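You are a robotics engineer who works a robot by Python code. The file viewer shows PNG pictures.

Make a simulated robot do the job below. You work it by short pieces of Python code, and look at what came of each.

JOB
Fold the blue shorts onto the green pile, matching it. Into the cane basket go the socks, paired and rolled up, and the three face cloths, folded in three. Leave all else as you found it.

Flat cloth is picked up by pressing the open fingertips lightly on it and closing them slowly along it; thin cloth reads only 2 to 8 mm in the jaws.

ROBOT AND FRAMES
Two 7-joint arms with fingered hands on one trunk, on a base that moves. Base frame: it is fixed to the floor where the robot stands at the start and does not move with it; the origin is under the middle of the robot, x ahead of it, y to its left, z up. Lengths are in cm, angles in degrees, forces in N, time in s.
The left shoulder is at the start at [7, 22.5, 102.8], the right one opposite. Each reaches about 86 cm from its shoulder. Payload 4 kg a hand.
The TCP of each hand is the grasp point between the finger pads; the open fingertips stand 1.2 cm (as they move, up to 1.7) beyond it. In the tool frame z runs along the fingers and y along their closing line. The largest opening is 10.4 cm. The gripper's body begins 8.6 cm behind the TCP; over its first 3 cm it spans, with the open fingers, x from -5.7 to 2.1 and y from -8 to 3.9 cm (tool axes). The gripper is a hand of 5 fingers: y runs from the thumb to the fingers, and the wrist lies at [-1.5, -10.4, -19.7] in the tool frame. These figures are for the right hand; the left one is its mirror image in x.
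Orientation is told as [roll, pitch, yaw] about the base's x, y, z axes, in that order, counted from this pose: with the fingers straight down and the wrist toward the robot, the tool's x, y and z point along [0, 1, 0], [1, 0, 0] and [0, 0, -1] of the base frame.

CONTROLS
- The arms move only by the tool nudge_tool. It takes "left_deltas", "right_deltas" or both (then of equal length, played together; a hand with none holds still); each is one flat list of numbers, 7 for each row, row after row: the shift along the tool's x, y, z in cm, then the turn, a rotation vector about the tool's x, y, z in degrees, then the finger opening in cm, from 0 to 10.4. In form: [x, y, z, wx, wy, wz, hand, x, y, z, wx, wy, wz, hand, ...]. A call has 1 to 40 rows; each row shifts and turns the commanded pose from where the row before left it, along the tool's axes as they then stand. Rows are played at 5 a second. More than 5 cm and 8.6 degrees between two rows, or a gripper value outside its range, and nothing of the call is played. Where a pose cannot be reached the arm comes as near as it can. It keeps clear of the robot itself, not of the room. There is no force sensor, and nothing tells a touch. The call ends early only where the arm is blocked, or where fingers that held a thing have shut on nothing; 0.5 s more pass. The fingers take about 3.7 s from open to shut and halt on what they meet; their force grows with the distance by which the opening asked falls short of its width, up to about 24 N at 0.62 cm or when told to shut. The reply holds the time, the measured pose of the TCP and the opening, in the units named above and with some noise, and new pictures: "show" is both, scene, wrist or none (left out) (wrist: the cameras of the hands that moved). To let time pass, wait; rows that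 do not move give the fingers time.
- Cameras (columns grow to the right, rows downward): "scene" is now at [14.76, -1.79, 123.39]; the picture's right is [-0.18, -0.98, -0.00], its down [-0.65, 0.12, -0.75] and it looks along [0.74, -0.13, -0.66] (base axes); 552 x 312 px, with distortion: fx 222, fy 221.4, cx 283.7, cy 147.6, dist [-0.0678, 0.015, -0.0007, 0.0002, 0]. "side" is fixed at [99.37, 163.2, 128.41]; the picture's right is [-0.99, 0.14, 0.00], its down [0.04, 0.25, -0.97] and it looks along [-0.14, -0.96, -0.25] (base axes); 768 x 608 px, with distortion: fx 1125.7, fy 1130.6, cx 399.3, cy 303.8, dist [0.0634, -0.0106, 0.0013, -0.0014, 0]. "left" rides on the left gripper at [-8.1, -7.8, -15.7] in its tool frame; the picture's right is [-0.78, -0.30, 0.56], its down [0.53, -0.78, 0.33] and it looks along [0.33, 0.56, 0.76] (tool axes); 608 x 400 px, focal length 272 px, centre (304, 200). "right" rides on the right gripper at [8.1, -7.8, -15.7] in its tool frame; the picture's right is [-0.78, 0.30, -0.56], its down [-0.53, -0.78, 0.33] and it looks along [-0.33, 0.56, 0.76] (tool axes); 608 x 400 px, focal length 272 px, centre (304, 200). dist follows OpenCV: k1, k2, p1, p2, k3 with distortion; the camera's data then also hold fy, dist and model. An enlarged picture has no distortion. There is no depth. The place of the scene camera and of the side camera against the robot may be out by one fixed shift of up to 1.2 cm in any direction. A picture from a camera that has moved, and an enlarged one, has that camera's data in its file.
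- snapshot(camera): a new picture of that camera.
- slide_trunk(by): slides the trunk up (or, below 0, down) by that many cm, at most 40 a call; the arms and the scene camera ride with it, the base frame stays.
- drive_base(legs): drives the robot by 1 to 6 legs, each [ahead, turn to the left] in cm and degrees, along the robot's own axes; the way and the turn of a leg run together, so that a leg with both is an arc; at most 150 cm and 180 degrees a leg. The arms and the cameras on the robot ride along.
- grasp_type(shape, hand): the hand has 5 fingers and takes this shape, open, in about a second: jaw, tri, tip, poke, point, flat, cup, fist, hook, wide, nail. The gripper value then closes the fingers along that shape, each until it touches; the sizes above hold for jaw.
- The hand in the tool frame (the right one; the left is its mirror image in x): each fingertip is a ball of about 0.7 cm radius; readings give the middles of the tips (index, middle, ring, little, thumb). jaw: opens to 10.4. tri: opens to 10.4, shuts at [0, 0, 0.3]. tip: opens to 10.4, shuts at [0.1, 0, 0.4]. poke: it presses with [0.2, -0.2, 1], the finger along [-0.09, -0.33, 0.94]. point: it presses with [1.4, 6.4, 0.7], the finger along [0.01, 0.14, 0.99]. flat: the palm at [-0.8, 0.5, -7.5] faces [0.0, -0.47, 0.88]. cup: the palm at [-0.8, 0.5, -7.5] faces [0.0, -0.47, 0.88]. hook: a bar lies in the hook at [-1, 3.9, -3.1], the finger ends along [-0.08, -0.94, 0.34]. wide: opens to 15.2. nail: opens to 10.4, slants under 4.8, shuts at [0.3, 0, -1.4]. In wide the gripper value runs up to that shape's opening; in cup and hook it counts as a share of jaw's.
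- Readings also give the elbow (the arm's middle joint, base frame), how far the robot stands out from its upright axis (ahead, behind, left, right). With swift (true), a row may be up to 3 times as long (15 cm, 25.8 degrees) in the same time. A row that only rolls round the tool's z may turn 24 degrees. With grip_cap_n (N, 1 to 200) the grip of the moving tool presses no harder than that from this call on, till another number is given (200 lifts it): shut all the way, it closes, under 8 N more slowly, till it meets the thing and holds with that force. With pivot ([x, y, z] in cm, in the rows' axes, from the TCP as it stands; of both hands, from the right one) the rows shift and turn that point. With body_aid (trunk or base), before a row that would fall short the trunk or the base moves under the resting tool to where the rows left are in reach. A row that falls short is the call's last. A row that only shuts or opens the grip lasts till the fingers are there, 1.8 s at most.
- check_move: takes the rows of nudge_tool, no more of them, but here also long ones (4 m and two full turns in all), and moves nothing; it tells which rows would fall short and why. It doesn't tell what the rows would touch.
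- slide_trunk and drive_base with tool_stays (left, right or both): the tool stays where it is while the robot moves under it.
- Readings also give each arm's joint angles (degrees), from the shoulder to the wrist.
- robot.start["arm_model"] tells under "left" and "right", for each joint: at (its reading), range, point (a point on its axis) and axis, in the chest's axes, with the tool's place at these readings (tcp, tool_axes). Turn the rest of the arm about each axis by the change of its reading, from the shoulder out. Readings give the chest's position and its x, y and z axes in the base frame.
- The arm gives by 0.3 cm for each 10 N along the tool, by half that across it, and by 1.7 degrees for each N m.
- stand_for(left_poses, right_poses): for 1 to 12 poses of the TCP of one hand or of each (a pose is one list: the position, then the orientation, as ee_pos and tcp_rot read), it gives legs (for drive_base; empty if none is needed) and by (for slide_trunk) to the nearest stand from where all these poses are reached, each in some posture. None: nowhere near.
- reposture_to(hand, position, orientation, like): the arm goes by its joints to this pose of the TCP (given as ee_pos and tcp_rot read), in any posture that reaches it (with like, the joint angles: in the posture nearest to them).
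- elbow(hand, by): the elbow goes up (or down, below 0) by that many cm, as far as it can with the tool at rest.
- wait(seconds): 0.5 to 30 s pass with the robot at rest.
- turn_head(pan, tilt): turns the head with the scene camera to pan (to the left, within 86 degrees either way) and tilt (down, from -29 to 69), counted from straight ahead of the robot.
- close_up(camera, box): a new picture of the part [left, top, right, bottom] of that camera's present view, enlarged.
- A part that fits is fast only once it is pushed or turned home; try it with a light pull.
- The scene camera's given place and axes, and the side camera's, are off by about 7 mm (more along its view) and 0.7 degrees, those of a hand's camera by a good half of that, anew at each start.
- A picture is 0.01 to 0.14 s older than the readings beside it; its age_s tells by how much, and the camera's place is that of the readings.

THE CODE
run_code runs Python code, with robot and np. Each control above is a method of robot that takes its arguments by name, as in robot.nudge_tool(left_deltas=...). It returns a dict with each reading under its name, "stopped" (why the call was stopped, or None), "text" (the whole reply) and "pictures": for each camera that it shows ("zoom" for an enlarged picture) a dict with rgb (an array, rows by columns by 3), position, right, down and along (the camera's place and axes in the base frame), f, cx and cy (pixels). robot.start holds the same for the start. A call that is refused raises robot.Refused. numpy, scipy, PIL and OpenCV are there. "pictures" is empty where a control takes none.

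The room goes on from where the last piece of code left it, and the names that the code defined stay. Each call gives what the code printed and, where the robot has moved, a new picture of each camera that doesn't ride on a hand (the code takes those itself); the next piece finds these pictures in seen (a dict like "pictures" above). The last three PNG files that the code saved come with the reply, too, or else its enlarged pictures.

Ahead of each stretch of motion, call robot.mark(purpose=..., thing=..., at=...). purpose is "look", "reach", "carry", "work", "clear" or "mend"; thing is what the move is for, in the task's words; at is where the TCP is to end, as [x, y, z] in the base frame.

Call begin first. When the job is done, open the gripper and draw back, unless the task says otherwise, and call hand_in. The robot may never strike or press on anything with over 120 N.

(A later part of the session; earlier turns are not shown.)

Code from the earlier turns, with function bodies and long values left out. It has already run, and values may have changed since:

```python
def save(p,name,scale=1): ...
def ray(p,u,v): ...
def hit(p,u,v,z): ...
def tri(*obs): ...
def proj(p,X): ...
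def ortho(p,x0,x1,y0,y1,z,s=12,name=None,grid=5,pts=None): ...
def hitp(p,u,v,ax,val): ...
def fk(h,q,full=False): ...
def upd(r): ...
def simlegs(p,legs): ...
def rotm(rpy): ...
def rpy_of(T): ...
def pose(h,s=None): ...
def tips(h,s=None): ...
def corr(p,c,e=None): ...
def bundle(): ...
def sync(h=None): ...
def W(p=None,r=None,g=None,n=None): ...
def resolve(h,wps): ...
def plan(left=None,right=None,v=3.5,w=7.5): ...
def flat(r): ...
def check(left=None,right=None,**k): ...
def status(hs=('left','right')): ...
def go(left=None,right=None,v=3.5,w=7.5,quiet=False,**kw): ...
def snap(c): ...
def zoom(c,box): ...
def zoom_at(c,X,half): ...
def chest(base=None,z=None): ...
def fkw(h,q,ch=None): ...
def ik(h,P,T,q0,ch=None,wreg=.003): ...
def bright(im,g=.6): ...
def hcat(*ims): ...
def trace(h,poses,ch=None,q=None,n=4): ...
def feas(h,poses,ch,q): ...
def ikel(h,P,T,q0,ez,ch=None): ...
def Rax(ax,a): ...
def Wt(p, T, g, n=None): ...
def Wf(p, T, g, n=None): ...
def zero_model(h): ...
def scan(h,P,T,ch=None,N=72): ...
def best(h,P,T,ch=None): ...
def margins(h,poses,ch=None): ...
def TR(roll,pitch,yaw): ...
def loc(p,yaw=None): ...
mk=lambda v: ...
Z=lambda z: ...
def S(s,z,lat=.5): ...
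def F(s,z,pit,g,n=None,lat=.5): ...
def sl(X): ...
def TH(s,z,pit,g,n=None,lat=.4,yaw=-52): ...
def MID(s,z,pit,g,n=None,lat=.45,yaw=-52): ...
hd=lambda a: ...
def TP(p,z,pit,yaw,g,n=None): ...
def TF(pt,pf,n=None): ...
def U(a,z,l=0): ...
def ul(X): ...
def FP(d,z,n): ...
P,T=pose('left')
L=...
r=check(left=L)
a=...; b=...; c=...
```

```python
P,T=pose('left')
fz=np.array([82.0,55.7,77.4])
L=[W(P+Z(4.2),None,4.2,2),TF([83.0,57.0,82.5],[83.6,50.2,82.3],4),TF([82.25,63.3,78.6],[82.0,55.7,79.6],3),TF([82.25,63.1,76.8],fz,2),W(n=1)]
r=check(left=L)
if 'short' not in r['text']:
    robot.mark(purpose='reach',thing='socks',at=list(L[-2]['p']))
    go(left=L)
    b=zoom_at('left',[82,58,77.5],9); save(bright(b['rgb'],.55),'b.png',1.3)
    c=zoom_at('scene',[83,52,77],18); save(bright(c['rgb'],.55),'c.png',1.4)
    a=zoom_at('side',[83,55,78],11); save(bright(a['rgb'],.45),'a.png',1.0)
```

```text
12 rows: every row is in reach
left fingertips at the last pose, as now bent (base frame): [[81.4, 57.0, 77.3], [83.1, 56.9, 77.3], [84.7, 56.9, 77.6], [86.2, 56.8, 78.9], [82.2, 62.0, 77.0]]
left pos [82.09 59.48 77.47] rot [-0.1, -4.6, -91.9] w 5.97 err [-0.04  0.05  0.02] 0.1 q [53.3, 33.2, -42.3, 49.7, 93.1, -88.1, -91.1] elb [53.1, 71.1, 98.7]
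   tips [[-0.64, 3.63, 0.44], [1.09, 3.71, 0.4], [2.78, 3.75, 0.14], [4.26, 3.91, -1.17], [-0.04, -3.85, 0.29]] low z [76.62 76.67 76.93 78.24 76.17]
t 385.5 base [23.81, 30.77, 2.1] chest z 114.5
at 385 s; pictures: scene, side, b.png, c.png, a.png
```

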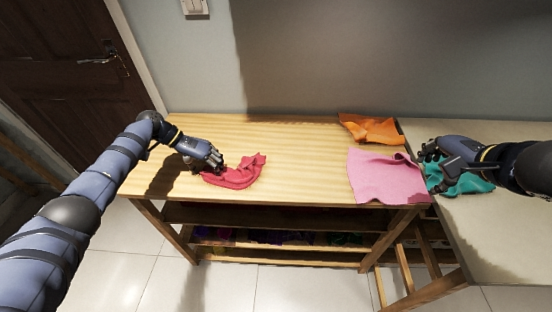

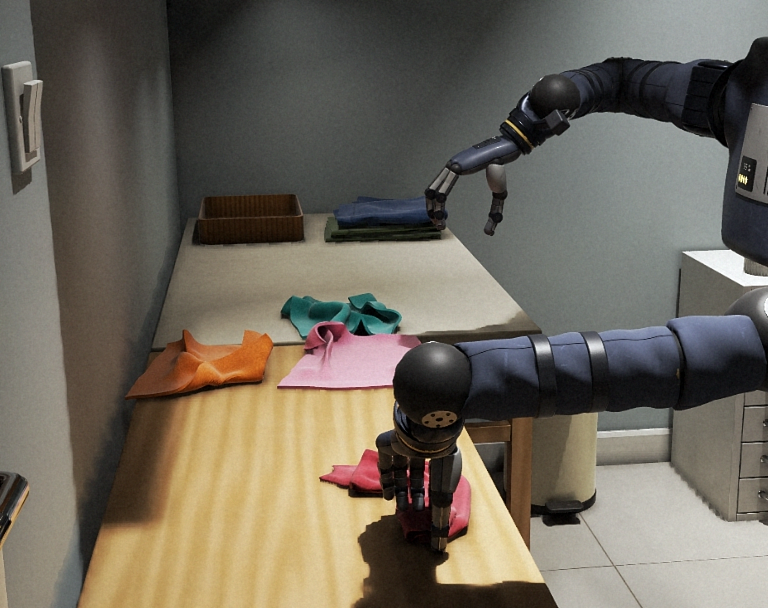

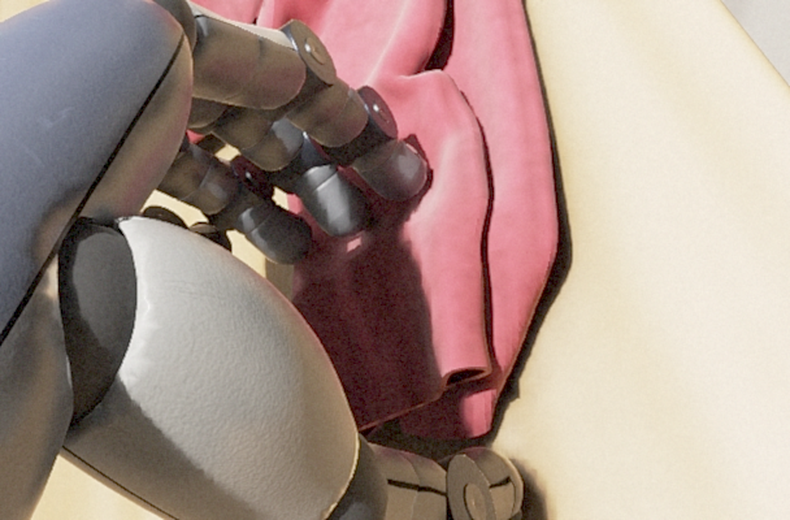

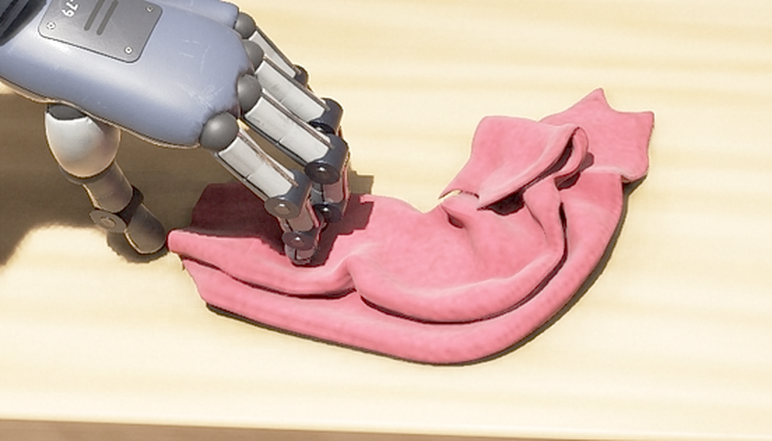

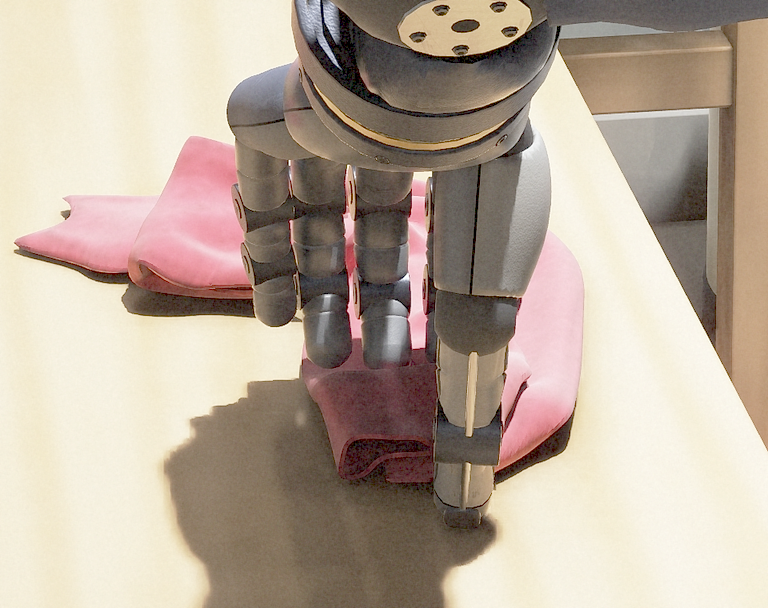

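```python
x0=82.05
def YZ(y,z,x=x0): return np.array([x,y,z])
L=[TF(YZ(62.7,76.8,82.2),YZ(56.7,78.5),2),TF(YZ(62.3,76.8,82.2),YZ(57.3,77.45),2),TF(YZ(60.9,76.85,82.15),YZ(57.3,77.45),3),TF(YZ(59.8,77.3,82.1),YZ(57.3,77.5),3),TF(YZ(59.0,77.85,82.1),YZ(57.3,77.8),2),W(g=0,n=2),W(n=1)]
robot.mark(purpose='work',thing='socks',at=[82,58,78.2])
go(left=L)
P,T=pose('left')
go(left=[W(P+[0,-.7,1.8],[0,12,-92],0,2)])
b=zoom_at('left',[82,57,79],8); save(bright(b['rgb'],.55),'b.png',1.3)
c=zoom_at('scene',[83,54,77],14); save(bright(c['rgb'],.55),'c.png',1.4)
a=zoom_at('side',[83,56,78],9); save(bright(a['rgb'],.45),'a.png',1.0)
```

```text
left pos [82.15 58.15 78.19] rot [-0.1, 1.5, -91.6] w 0.49 err [0.08 0.01 0.02] 0.2 q [54.2, 34.1, -46.3, 56.9, 89.6, -85.8, -83.5] elb [53.1, 71.5, 99.2]
   tips [[-0.6, 1.04, 0.39], [1.18, 0.79, 0.17], [2.81, 0.37, -0.03], [4.2, 0.55, -1.18], [-0.01, 0.14, -0.02]] low z [77.07 77.3  77.51 78.65 77.51]
t 389.0 base [23.82, 30.77, 2.1] chest z 114.55
left pos [82.21 57.47 80.03] rot [0.0, 11.9, -92.0] w 0.49 err [0.06 0.02 0.04] 0.1 q [57.3, 34.0, -50.9, 64.2, 81.9, -87.2, -74.0] elb [53.9, 71.4, 100.4]
   tips [[-0.6, 1.04, 0.39], [1.18, 0.79, 0.17], [2.81, 0.37, -0.03], [4.2, 0.55, -1.18], [-0.01, 0.14, -0.02]] low z [78.73 79.   79.28 80.37 79.32]
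t 389.9 base [23.82, 30.77, 2.1] chest z 114.55
at 390 s; pictures: scene, side, b.png, c.png, a.png
```

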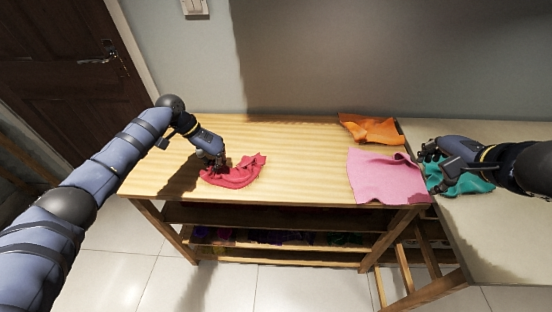

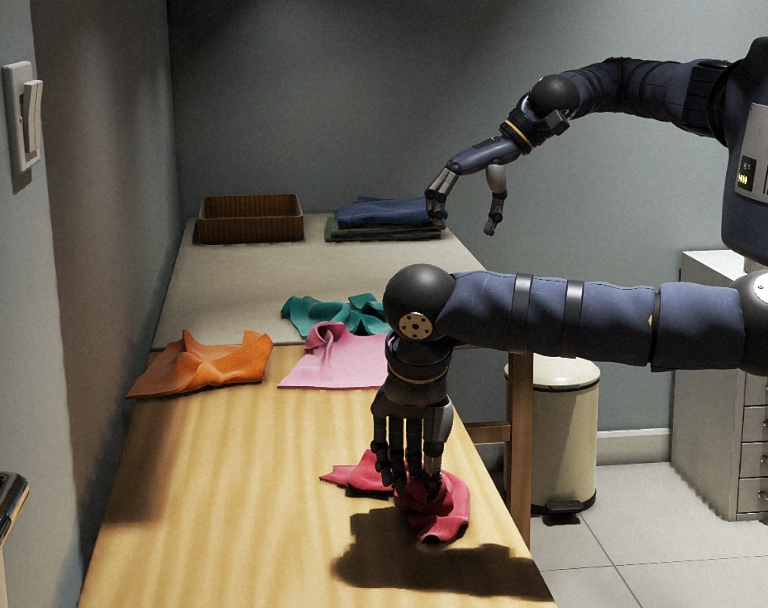

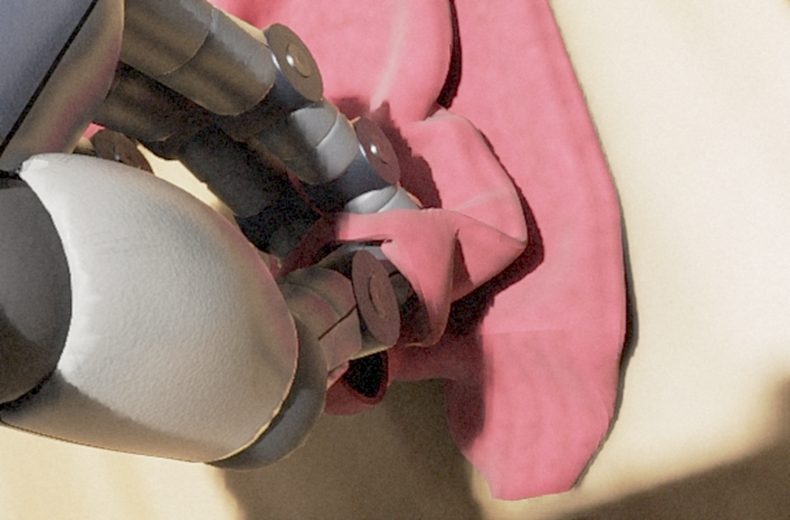

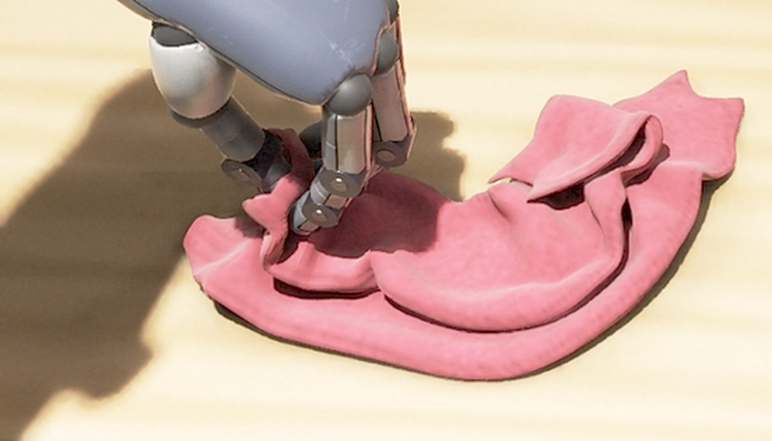

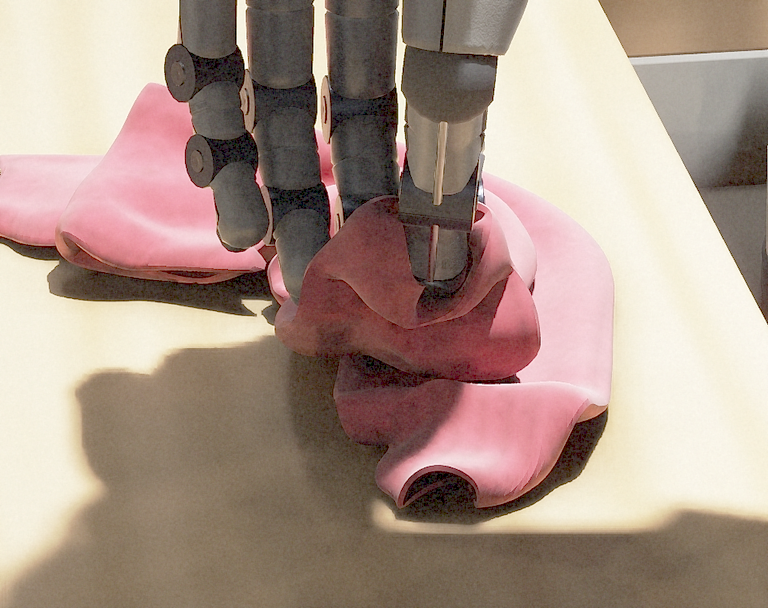

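```python
L=[W([82.1,57.9,78.1],[0,2,-92],0,2),TF(YZ(60.5,78.3,82.0),YZ(56.8,77.45,81.9),4),TF(YZ(63.0,78.0,81.7),YZ(56.8,77.45,81.9),4),TF(YZ(63.0,76.78,81.6),YZ(56.8,77.45,81.8),2),W(n=1)]
robot.mark(purpose='mend',thing='socks',at=[81.7,59.9,77.5])
go(left=L)
b=zoom_at('left',[81.5,59,77.5],8); save(bright(b['rgb'],.55),'b.png',1.3)
c=zoom_at('scene',[82,57,77],12); save(bright(c['rgb'],.55),'c.png',1.4)
a=zoom_at('side',[82,59,78],8); save(bright(a['rgb'],.45),'a.png',1.0)
print(tips('left').round(1))
```

```text
left pos [81.79 59.96 77.55] rot [0.2, -6.5, -88.1] w 4.69 err [0.09 0.02 0.09] 0.4 q [50.9, 35.4, -40.7, 52.6, 95.0, -85.7, -88.5] elb [51.79, 72.2, 98.3]
   tips [[-0.59, 3.09, 0.39], [1.11, 3.11, 0.41], [2.8, 3.1, -0.01], [4.23, 3.35, -1.18], [0.05, -3.22, 0.35]] low z [76.81 76.8  77.22 78.42 76.14]
t 392.7 base [23.82, 30.77, 2.1] chest z 114.56
[[81.3 56.8 77.5]
 [83.  56.9 77.5]
 [84.7 57.  77.9]
 [86.1 56.9 79.1]
 [81.7 63.1 76.8]]
at 393 s; pictures: scene, side, b.png, c.png, a.png
```

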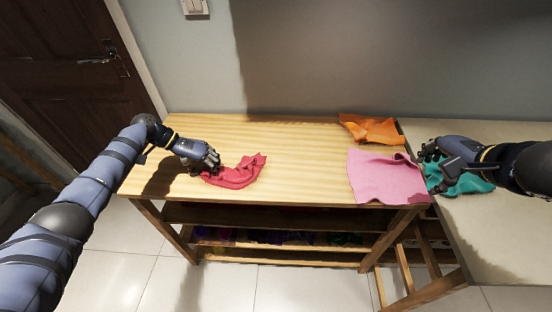

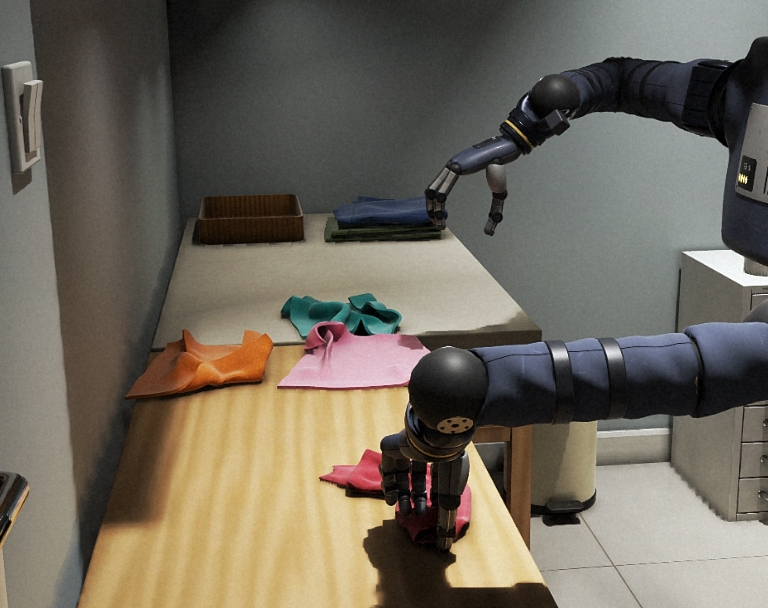

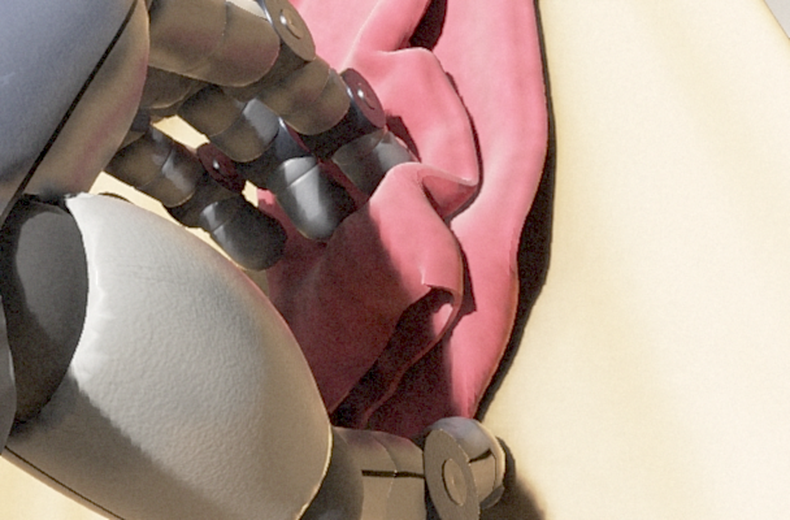

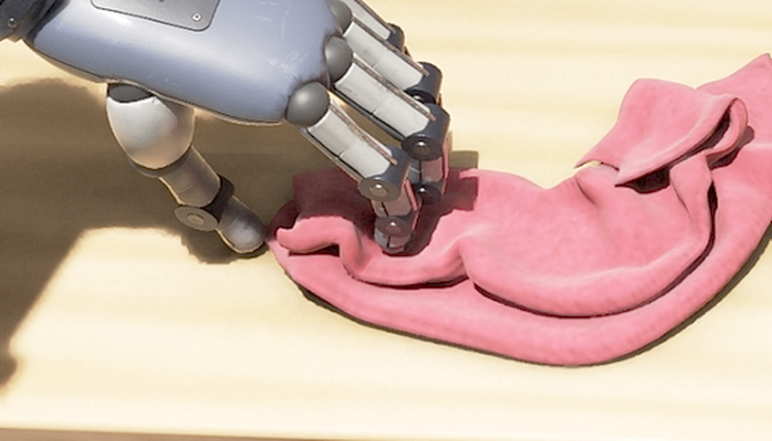

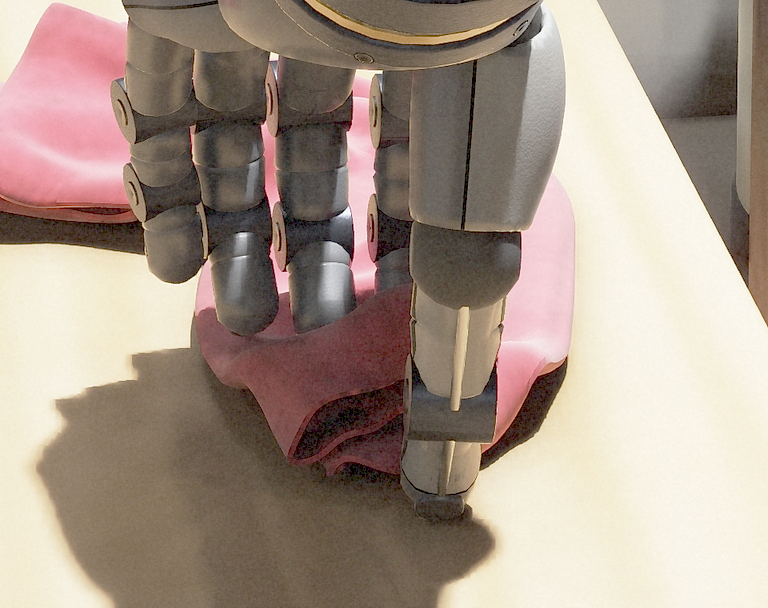

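```python
fz=YZ(56.8,77.45,81.7)
L=[TF(YZ(61.5,76.72,81.3),fz,4),TF(YZ(59.6,76.72,81.4),fz,5),TF(YZ(58.5,76.95,81.5),fz+Z(.15),3),W(g=0,n=2),W(n=1)]
robot.mark(purpose='work',thing='socks',at=[81.6,57.6,77.6])
go(left=L)
P,T=pose('left')
go(left=[W(P+[0,-.7,2.3],[0,2,-88],0,3)])
b=zoom_at('left',[81.5,57,78.5],8); save(bright(b['rgb'],.55),'b.png',1.3)
c=zoom_at('scene',[83,54,77],14); save(bright(c['rgb'],.55),'c.png',1.4)
a=zoom_at('side',[82,57,78],8); save(bright(a['rgb'],.45),'a.png',1.0)
```

```text
left pos [81.63 57.84 77.58] rot [-0.2, -20.9, -83.3] w 0.73 err [ 0.04  0.07 -0.02] 0.2 q [46.1, 34.9, -35.3, 50.1, 106.2, -83.5, -91.9] elb [50.5, 72.0, 96.4]
   tips [[-0.58, 1.33, 0.51], [1.17, 1.07, 0.32], [2.81, 0.7, 0.09], [4.32, 0.89, -1.26], [-0.1, -0.15, -0.03]] low z [76.88 76.96 77.04 78.36 76.85]
t 396.2 base [23.82, 30.77, 2.1] chest z 114.48
left pos [81.67 57.15 79.84] rot [0.0, 2.0, -87.9] w 0.59 err [ 0.04  0.01 -0.04] 0.1 q [53.3, 36.3, -46.0, 64.1, 89.3, -84.1, -75.4] elb [52.2, 72.5, 99.2]
   tips [[-0.9, 1.29, 0.5], [1.07, 1.19, 0.29], [2.77, 0.58, 0.12], [4.33, 0.83, -1.19], [-0.1, -0.15, -0.03]] low z [78.6  78.81 79.   80.3  79.18]
t 397.4 base [23.82, 30.77, 2.1] chest z 114.47
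at 397 s; pictures: scene, side, b.png, c.png, a.png
```

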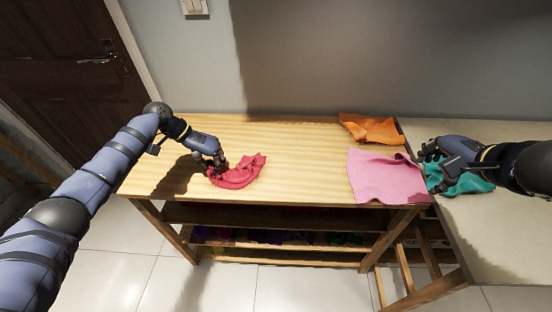

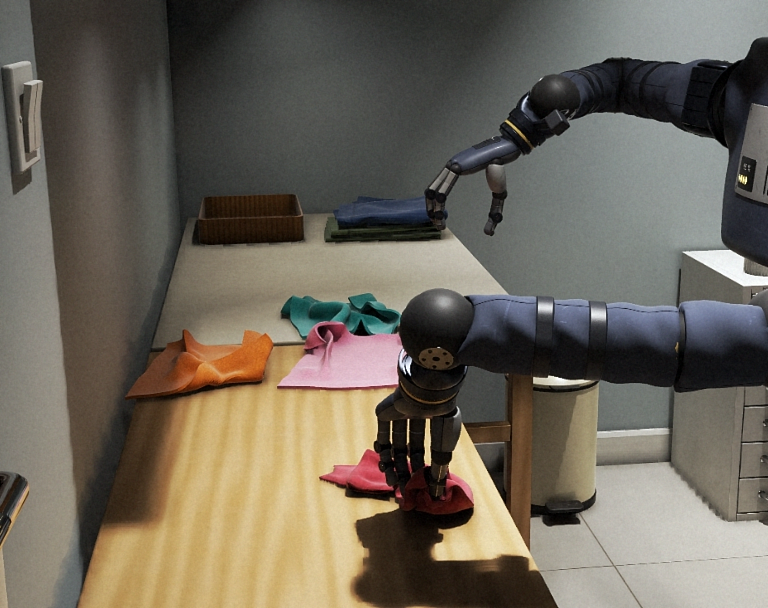

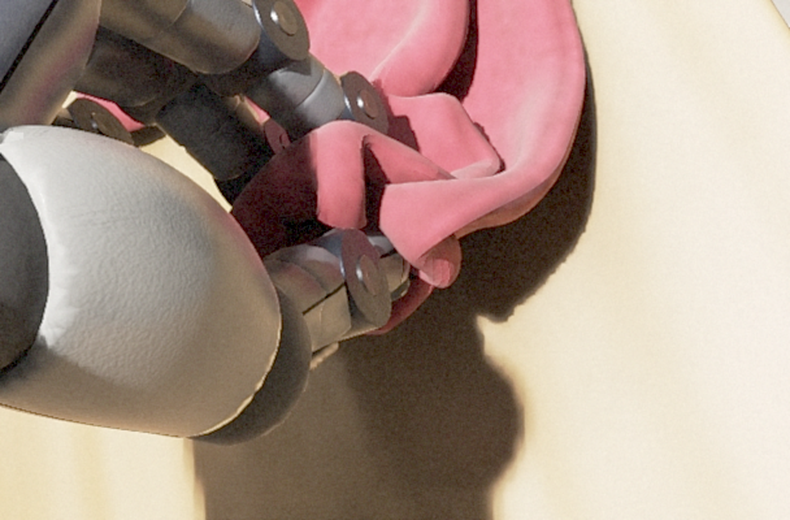

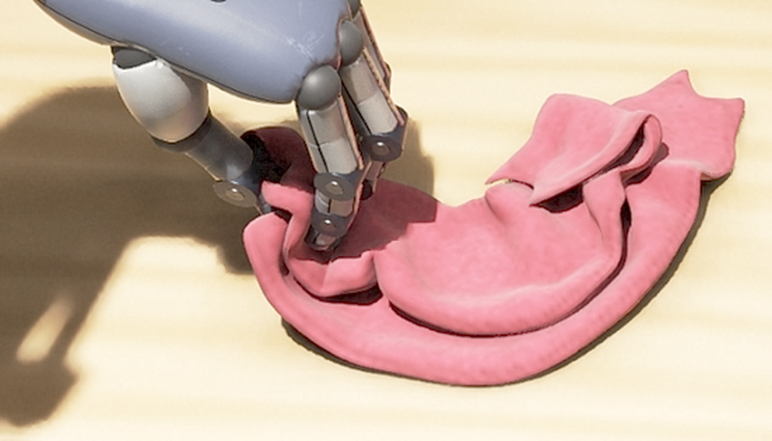

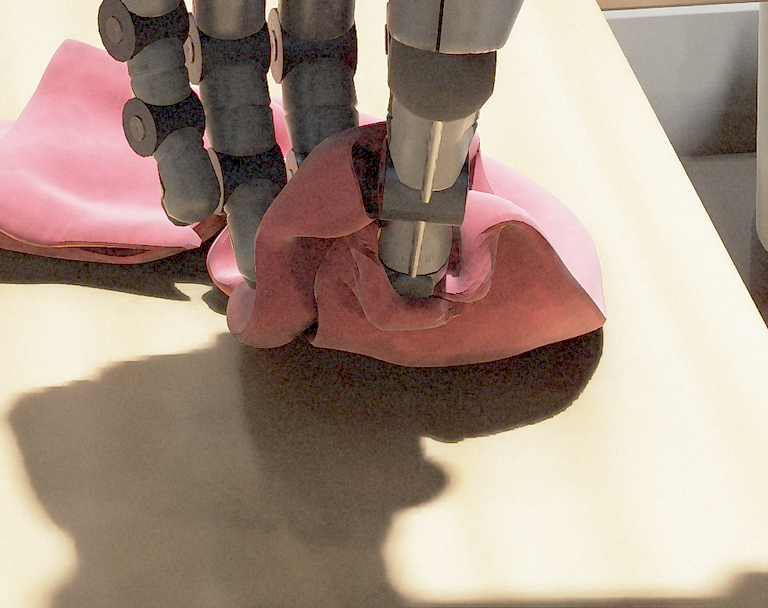

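```python
L=[W([81.6,55.6,81.2],[0,22,-88],0,3),W([81.4,53.2,80.8],[0,38,-88],0,3),W([81.3,51.3,79.2],[0,42,-88],0,2),
   TF(YZ(51.9,78.7,81.3),YZ(49.0,78.6,81.4),5),TF(YZ(51.9,77.9,81.3),YZ(46.6,79.6,81.5),4),W(n=1)]
r=check(left=L)
if 'short' not in r['text']:
    robot.mark(purpose='work',thing='socks',at=list(L[-2]['p']))
    go(left=L)
    b=zoom_at('left',[81.5,51,77.5],9); save(bright(b['rgb'],.55),'b.png',1.3)
    c=zoom_at('scene',[83,50,77],14); save(bright(c['rgb'],.55),'c.png',1.4)
    a=zoom_at('side',[83,51,78],9); save(bright(a['rgb'],.45),'a.png',1.0)
```

```text
18 rows: every row is in reach
left fingertips at the last pose, as now bent (base frame): [[80.6, 47.9, 79.1], [82.6, 48.2, 79.2], [84.3, 48.8, 79.2], [85.7, 49.1, 80.5], [81.3, 49.4, 79.1]]
left pos [81.48 49.31 79.2 ] rot [0.1, -18.0, -87.7] w 4.42 err [ 0.08 -0.05  0.12] 0.3 q [46.2, 30.5, -38.1, 61.2, 100.3, -80.0, -81.4] elb [51.6, 69.8, 95.39]
   tips [[-0.56, 2.8, 0.42], [1.12, 2.83, 0.36], [2.85, 2.75, 0.11], [4.23, 2.95, -1.24], [-0.01, -3.13, 0.33]] low z [78.96 79.03 79.25 80.6  77.22]
t 401.5 base [23.82, 30.77, 2.1] chest z 114.39
at 402 s; pictures: scene, side, b.png, c.png, a.png
```

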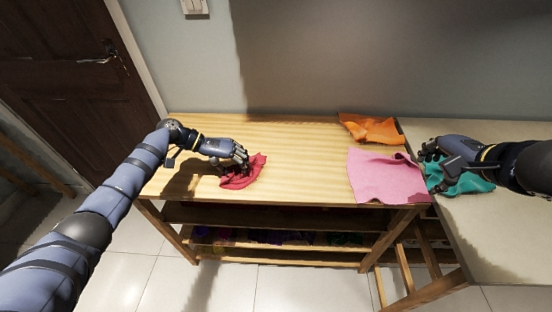

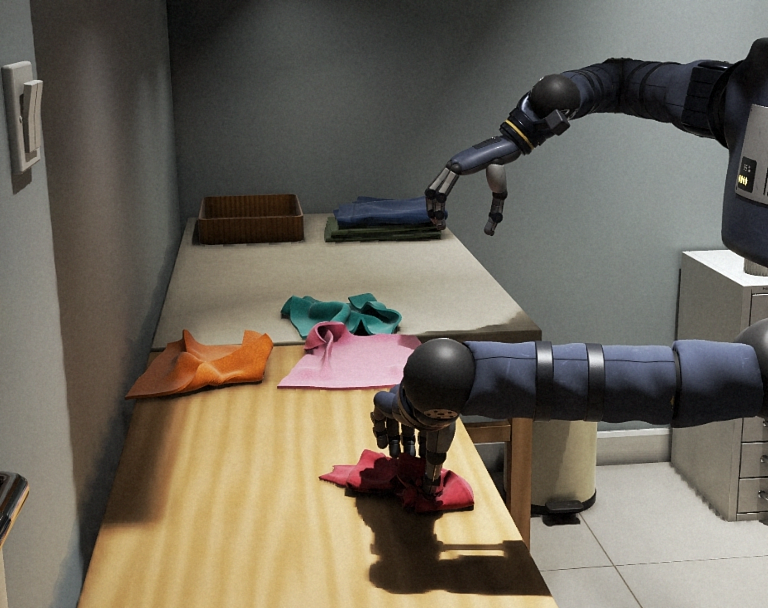

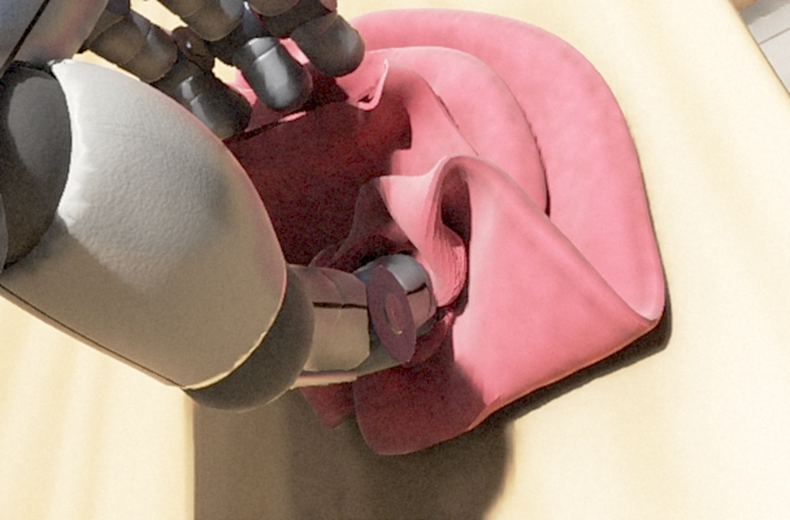

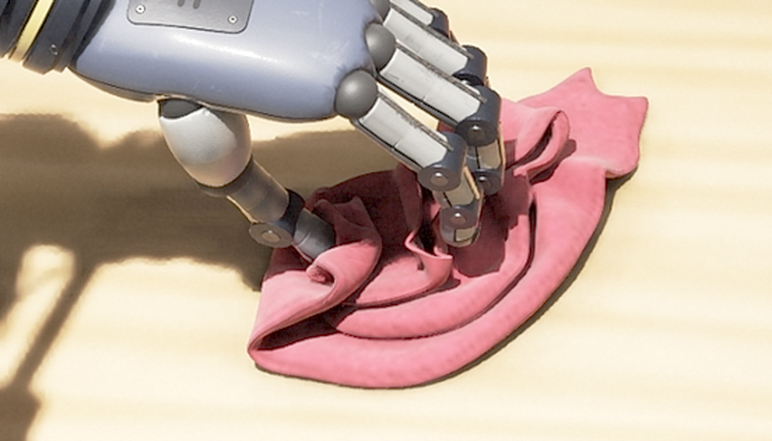

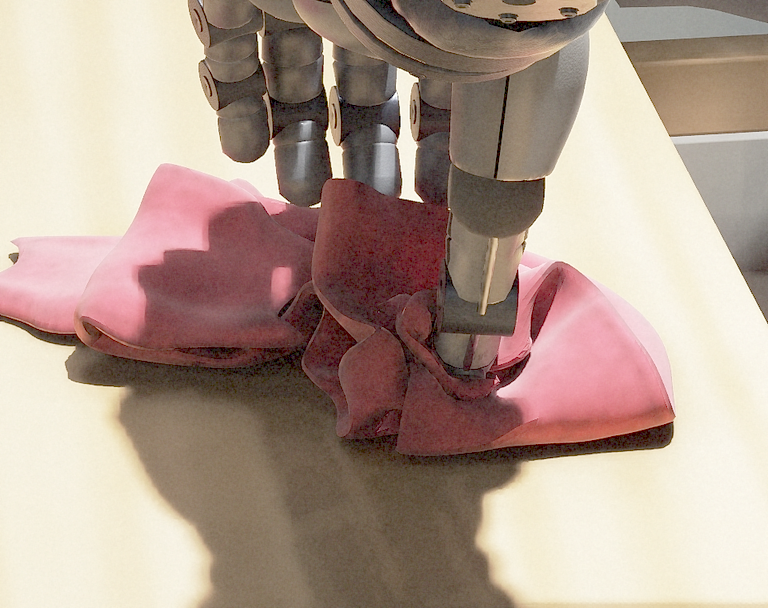

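```python
L=[TF(YZ(51.9,77.9,81.3),YZ(47.6,81.2,81.3),3),TF(YZ(51.9,77.95,81.3),YZ(49.5,80.2,81.1),3),TF(YZ(52.0,78.1,81.3),YZ(49.8,78.1,81.0),4),TF(YZ(53.3,80.0,81.3),YZ(49.8,77.9,81.0),4),
   TF(YZ(53.6,84.0,81.4),YZ(49.6,82.6,81.2),3),TF(U(3.0,83.5,.4),U(-6.0,82.5,0),5)]
r=check(left=L)
if 'short' not in r['text']:
    robot.mark(purpose='reach',thing='socks',at=list(L[-1]['p']))
    go(left=L)
    b=zoom_at('left',[84,47,77.5],13); save(bright(b['rgb'],.55),'b.png',1.3)
    c=zoom_at('scene',[84,47,77],16)
    im1=ortho(c,74,96,36,58,76.8,s=26,grid=2);im2=ortho(b,74,96,36,58,76.8,s=26,grid=2);save(np.hstack([bright(im1),bright(im2)]),'c.png',1)
    a=zoom_at('side',[84,49,78],10); save(bright(a['rgb'],.45),'a.png',1.0)
```

```text
25 rows: every row is in reach
left fingertips at the last pose, as now bent (base frame): [[89.2, 39.8, 82.7], [90.6, 40.9, 82.7], [91.9, 41.9, 83.0], [93.2, 42.5, 84.3], [86.1, 44.8, 83.5]]
left pos [88.01 42.37 83.36] rot [-0.5, 6.2, -51.4] w 7.66 err [0.05 0.05 0.01] 0.6 q [59.4, 21.2, -52.1, 68.4, 64.3, -71.6, -19.8] elb [57.3, 64.8, 99.6]
   tips [[-0.6, 4.44, 0.4], [1.18, 4.54, 0.39], [2.76, 4.41, 0.1], [4.29, 4.65, -1.37], [0.01, -4.54, 0.35]] low z [81.79 81.77 82.06 83.48 82.8 ]
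t 407.2 base [23.82, 30.77, 2.1] chest z 114.47
at 407 s; pictures: scene, side, b.png, c.png, a.png
```

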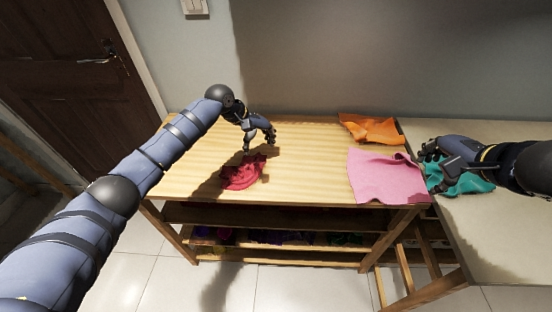

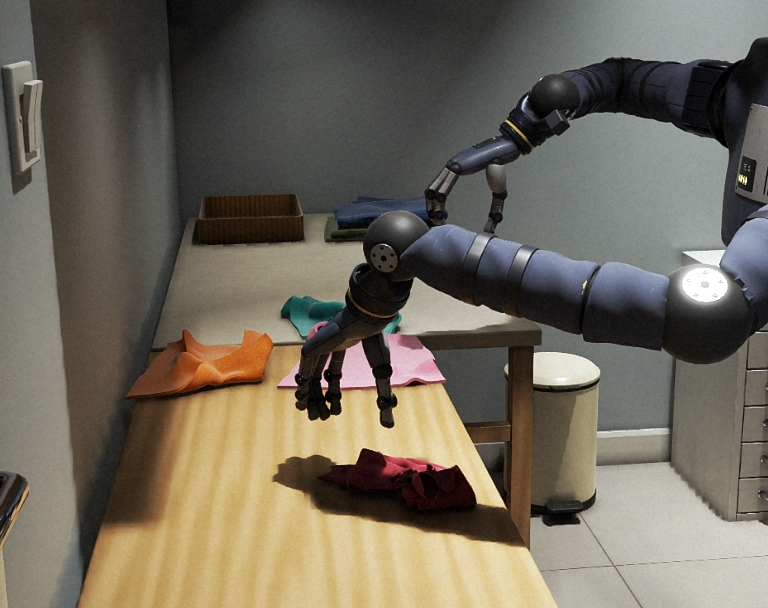

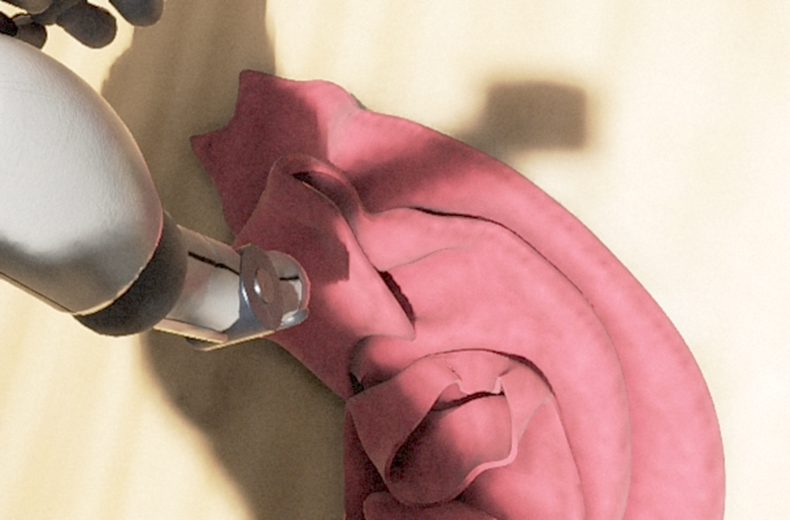

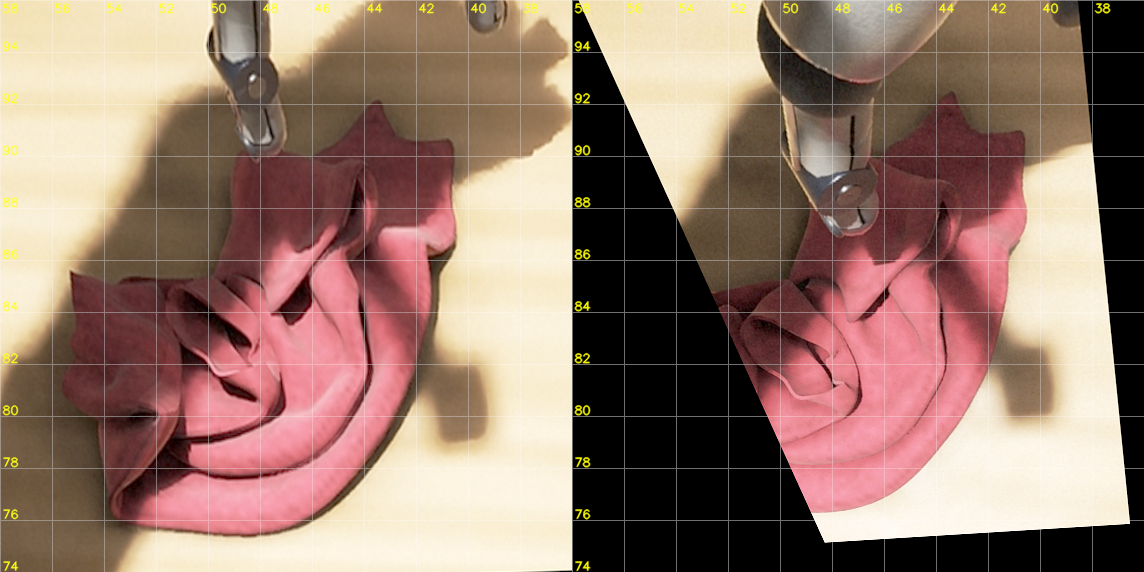

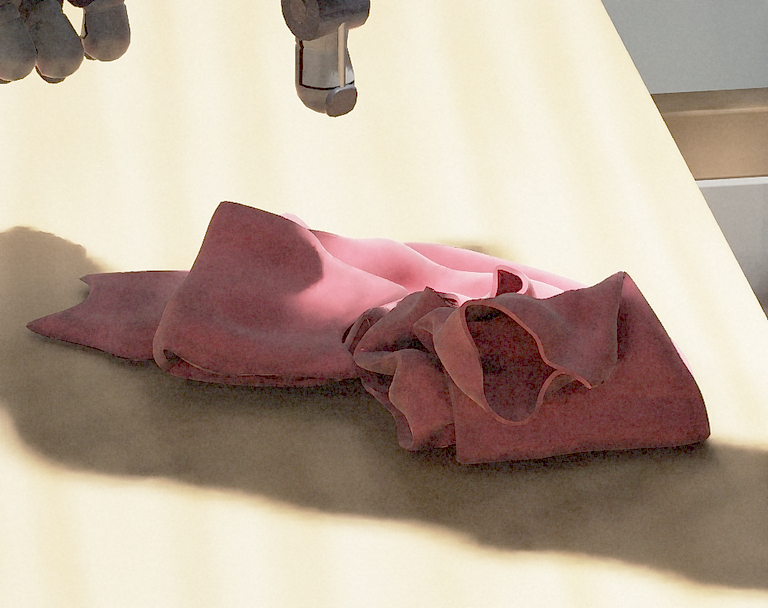

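```python
xx=79.6
L=[TF(YZ(56.5,84.0,81),YZ(51.5,83.3,82),5),TF(YZ(58.2,82.2,xx),YZ(55.0,81.2,xx+.1),3),TF(YZ(56.5,80.7,xx),YZ(53.5,79.9,xx+.1),2),TF(YZ(54.8,79.5,xx),YZ(52.0,79.1,xx+.1),2),TF(YZ(53.5,77.15,xx),YZ(50.9,77.65,xx+.1),3),W(n=2),
   TF(YZ(53.3,82.5,xx+.3),YZ(50.0,82.6,xx+.6),3),TF(U(2.6,83,.2),U(-6.0,82.0,-.4),5)]
r=check(left=L)
if 'short' not in r['text']:
    robot.mark(purpose='mend',thing='socks',at=[xx,52.2,77.8])
    go(left=L[:6])
    c0=zoom_at('scene',[82,50,77],13); save(bright(c0['rgb'],.55),'b.png',1.4)
    robot.mark(purpose='reach',thing='socks',at=list(L[-1]['p']))
    go(left=L[6:])
    b=zoom_at('left',[84,47,77.5],13)
    c=zoom_at('scene',[84,47,77],16)
    im1=ortho(c,74,96,36,58,76.8,s=26,grid=2);im2=ortho(b,74,96,36,58,76.8,s=26,grid=2);save(np.hstack([bright(im1),bright(im2)]),'c.png',1)
    a=zoom_at('side',[84,49,78],10); save(bright(a['rgb'],.45),'a.png',1.0)
```

```text
25 rows: every row is in reach
left fingertips at the last pose, as now bent (base frame): [[90.1, 38.1, 82.0], [91.5, 39.1, 82.0], [92.8, 40.1, 82.3], [94.3, 40.7, 83.8], [85.2, 45.7, 83.2]]
left pos [79.74 52.29 77.94] rot [0.1, -11.4, -87.8] w 1.12 err [0.09 0.02 0.2 ] 0.5 q [45.2, 35.2, -41.1, 66.4, 97.8, -79.1, -79.1] elb [50.1, 72.0, 96.0]
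   tips [[-0.63, 1.29, 0.4], [1.02, 1.11, 0.39], [2.71, 1.25, 0.02], [4.27, 1.6, -1.18], [0.03, -1.46, 0.32]] low z [77.1  77.08 77.47 78.72 76.64]
t 410.8 base [23.82, 30.77, 2.1] chest z 114.5
left pos [87.95 42.05 82.96] rot [-0.2, 6.4, -52.8] w 7.29 err [0.09 0.08 0.11] 0.4 q [60.3, 21.2, -54.2, 67.7, 65.8, -70.6, -21.0] elb [57.5, 64.7, 99.9]
   tips [[-0.68, 4.33, 0.42], [1.08, 4.35, 0.4], [2.78, 4.36, -0.02], [4.36, 4.35, -1.22], [0.06, -4.45, 0.27]] low z [81.36 81.37 81.78 82.97 82.49]
t 412.9 base [23.81, 30.77, 2.1] chest z 114.44
at 413 s; pictures: scene, side, b.png, c.png, a.png
```

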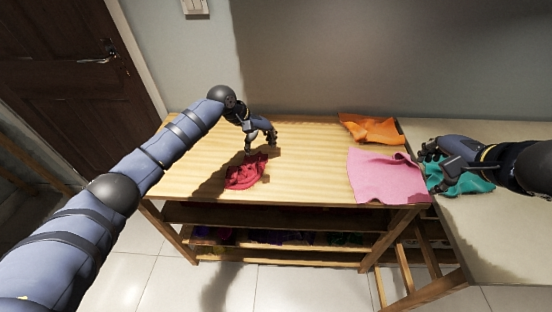

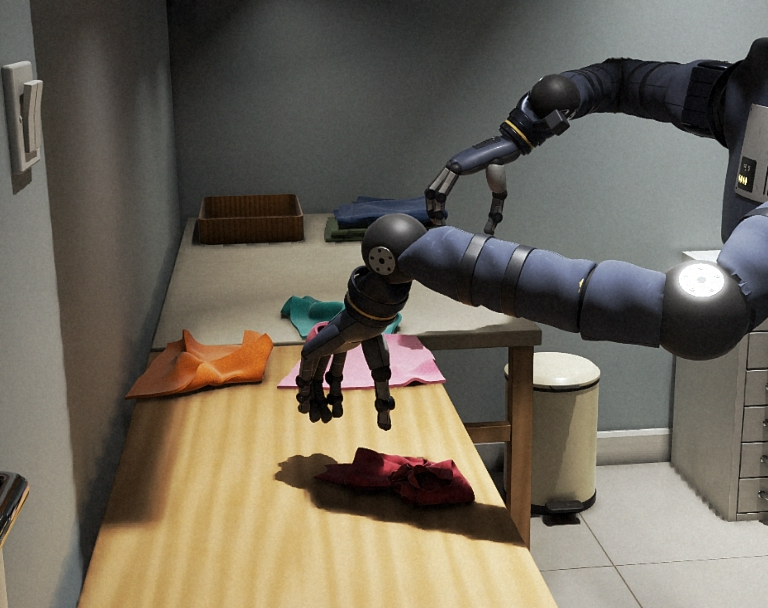

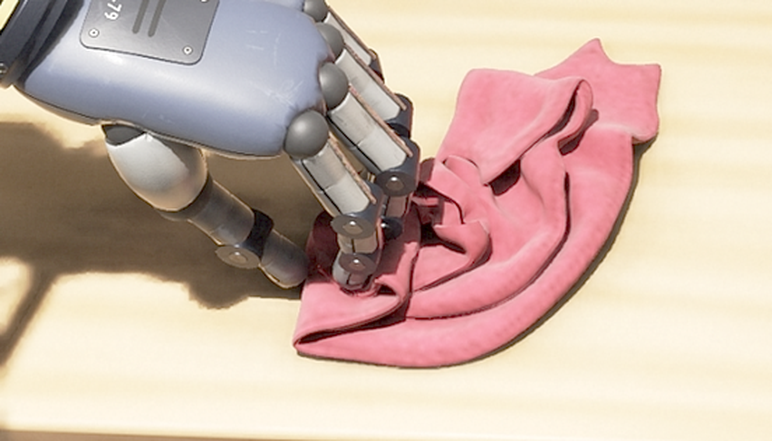

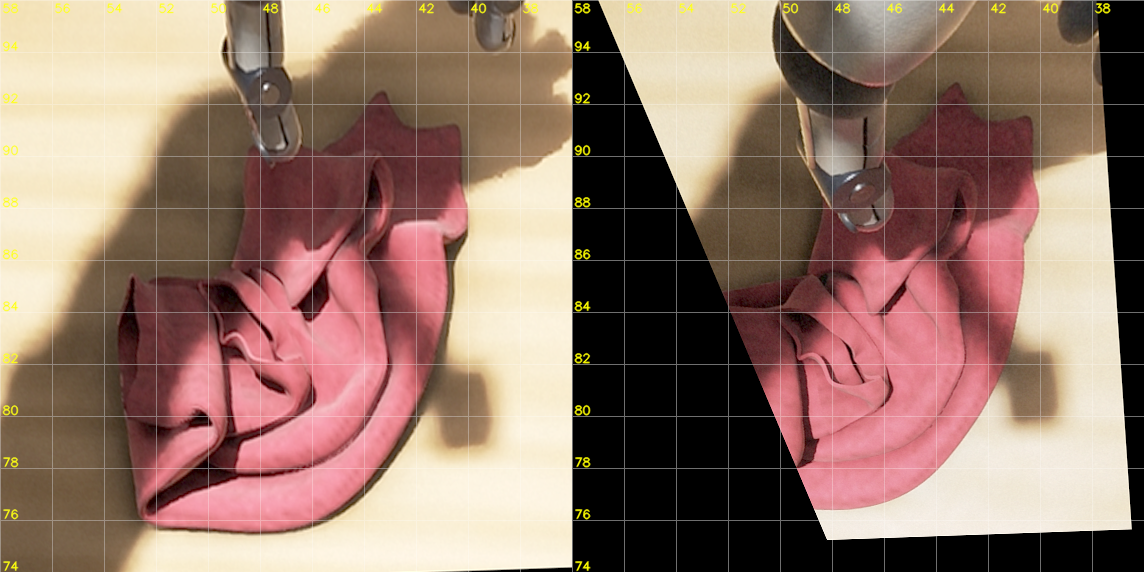

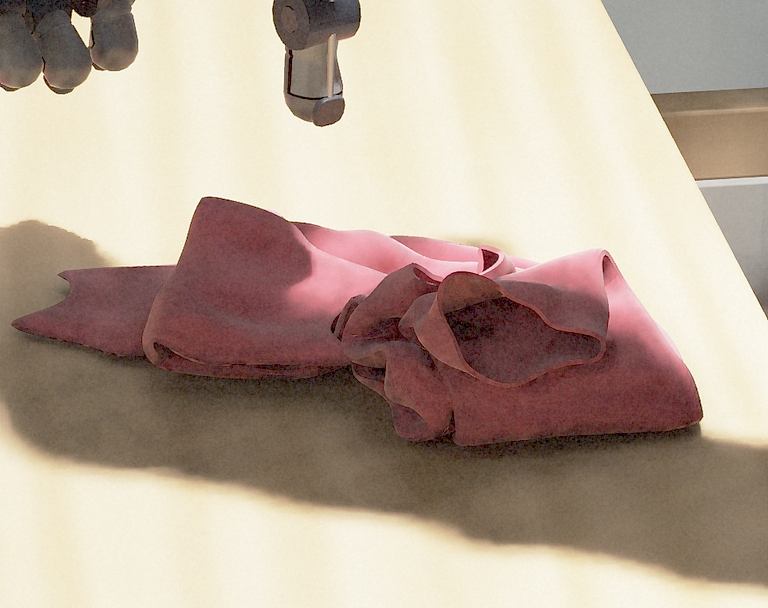

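```python
status()
ps=zoom_at('scene',[84,46,77],14)
pd=zoom_at('side',[84,46,78],14)
pl=snap('left')
save(bright(ps['rgb']),'a.png',1.6);save(bright(pd['rgb']),'b.png',1.2);save(bright(pl['rgb']),'c.png',1.6)
```

```text
left pos [87.95 42.05 82.96] rot [-0.2, 6.4, -52.8] w 7.29 err [0.09 0.08 0.11] 0.4 q [60.3, 21.2, -54.2, 67.7, 65.8, -70.6, -21.0] elb [57.5, 64.7, 99.9]
   tips [[-0.68, 4.33, 0.42], [1.08, 4.35, 0.4], [2.78, 4.36, -0.02], [4.36, 4.35, -1.22], [0.06, -4.45, 0.27]] low z [81.36 81.37 81.78 82.97 82.49]
right pos [67.84  2.53 97.  ] rot [0.0, -9.6, -0.3] w 5.87 err [-0.09  0.06  0.07] 0.0 q [100.9, 87.3, -100.5, 143.7, 48.5, -67.6, 67.5] elb [36.3, -24.3, 114.7]
   tips [[0.59, 3.67, 0.44], [-1.07, 3.67, 0.4], [-2.79, 3.73, 0.03], [-4.3, 3.92, -1.24], [-0.1, -3.79, 0.31]] low z [96.48 96.52 96.89 98.18 95.36]
t 412.9 base [23.81, 30.77, 2.1] chest z 114.44
at 413 s; pictures: a.png, b.png, c.png
```

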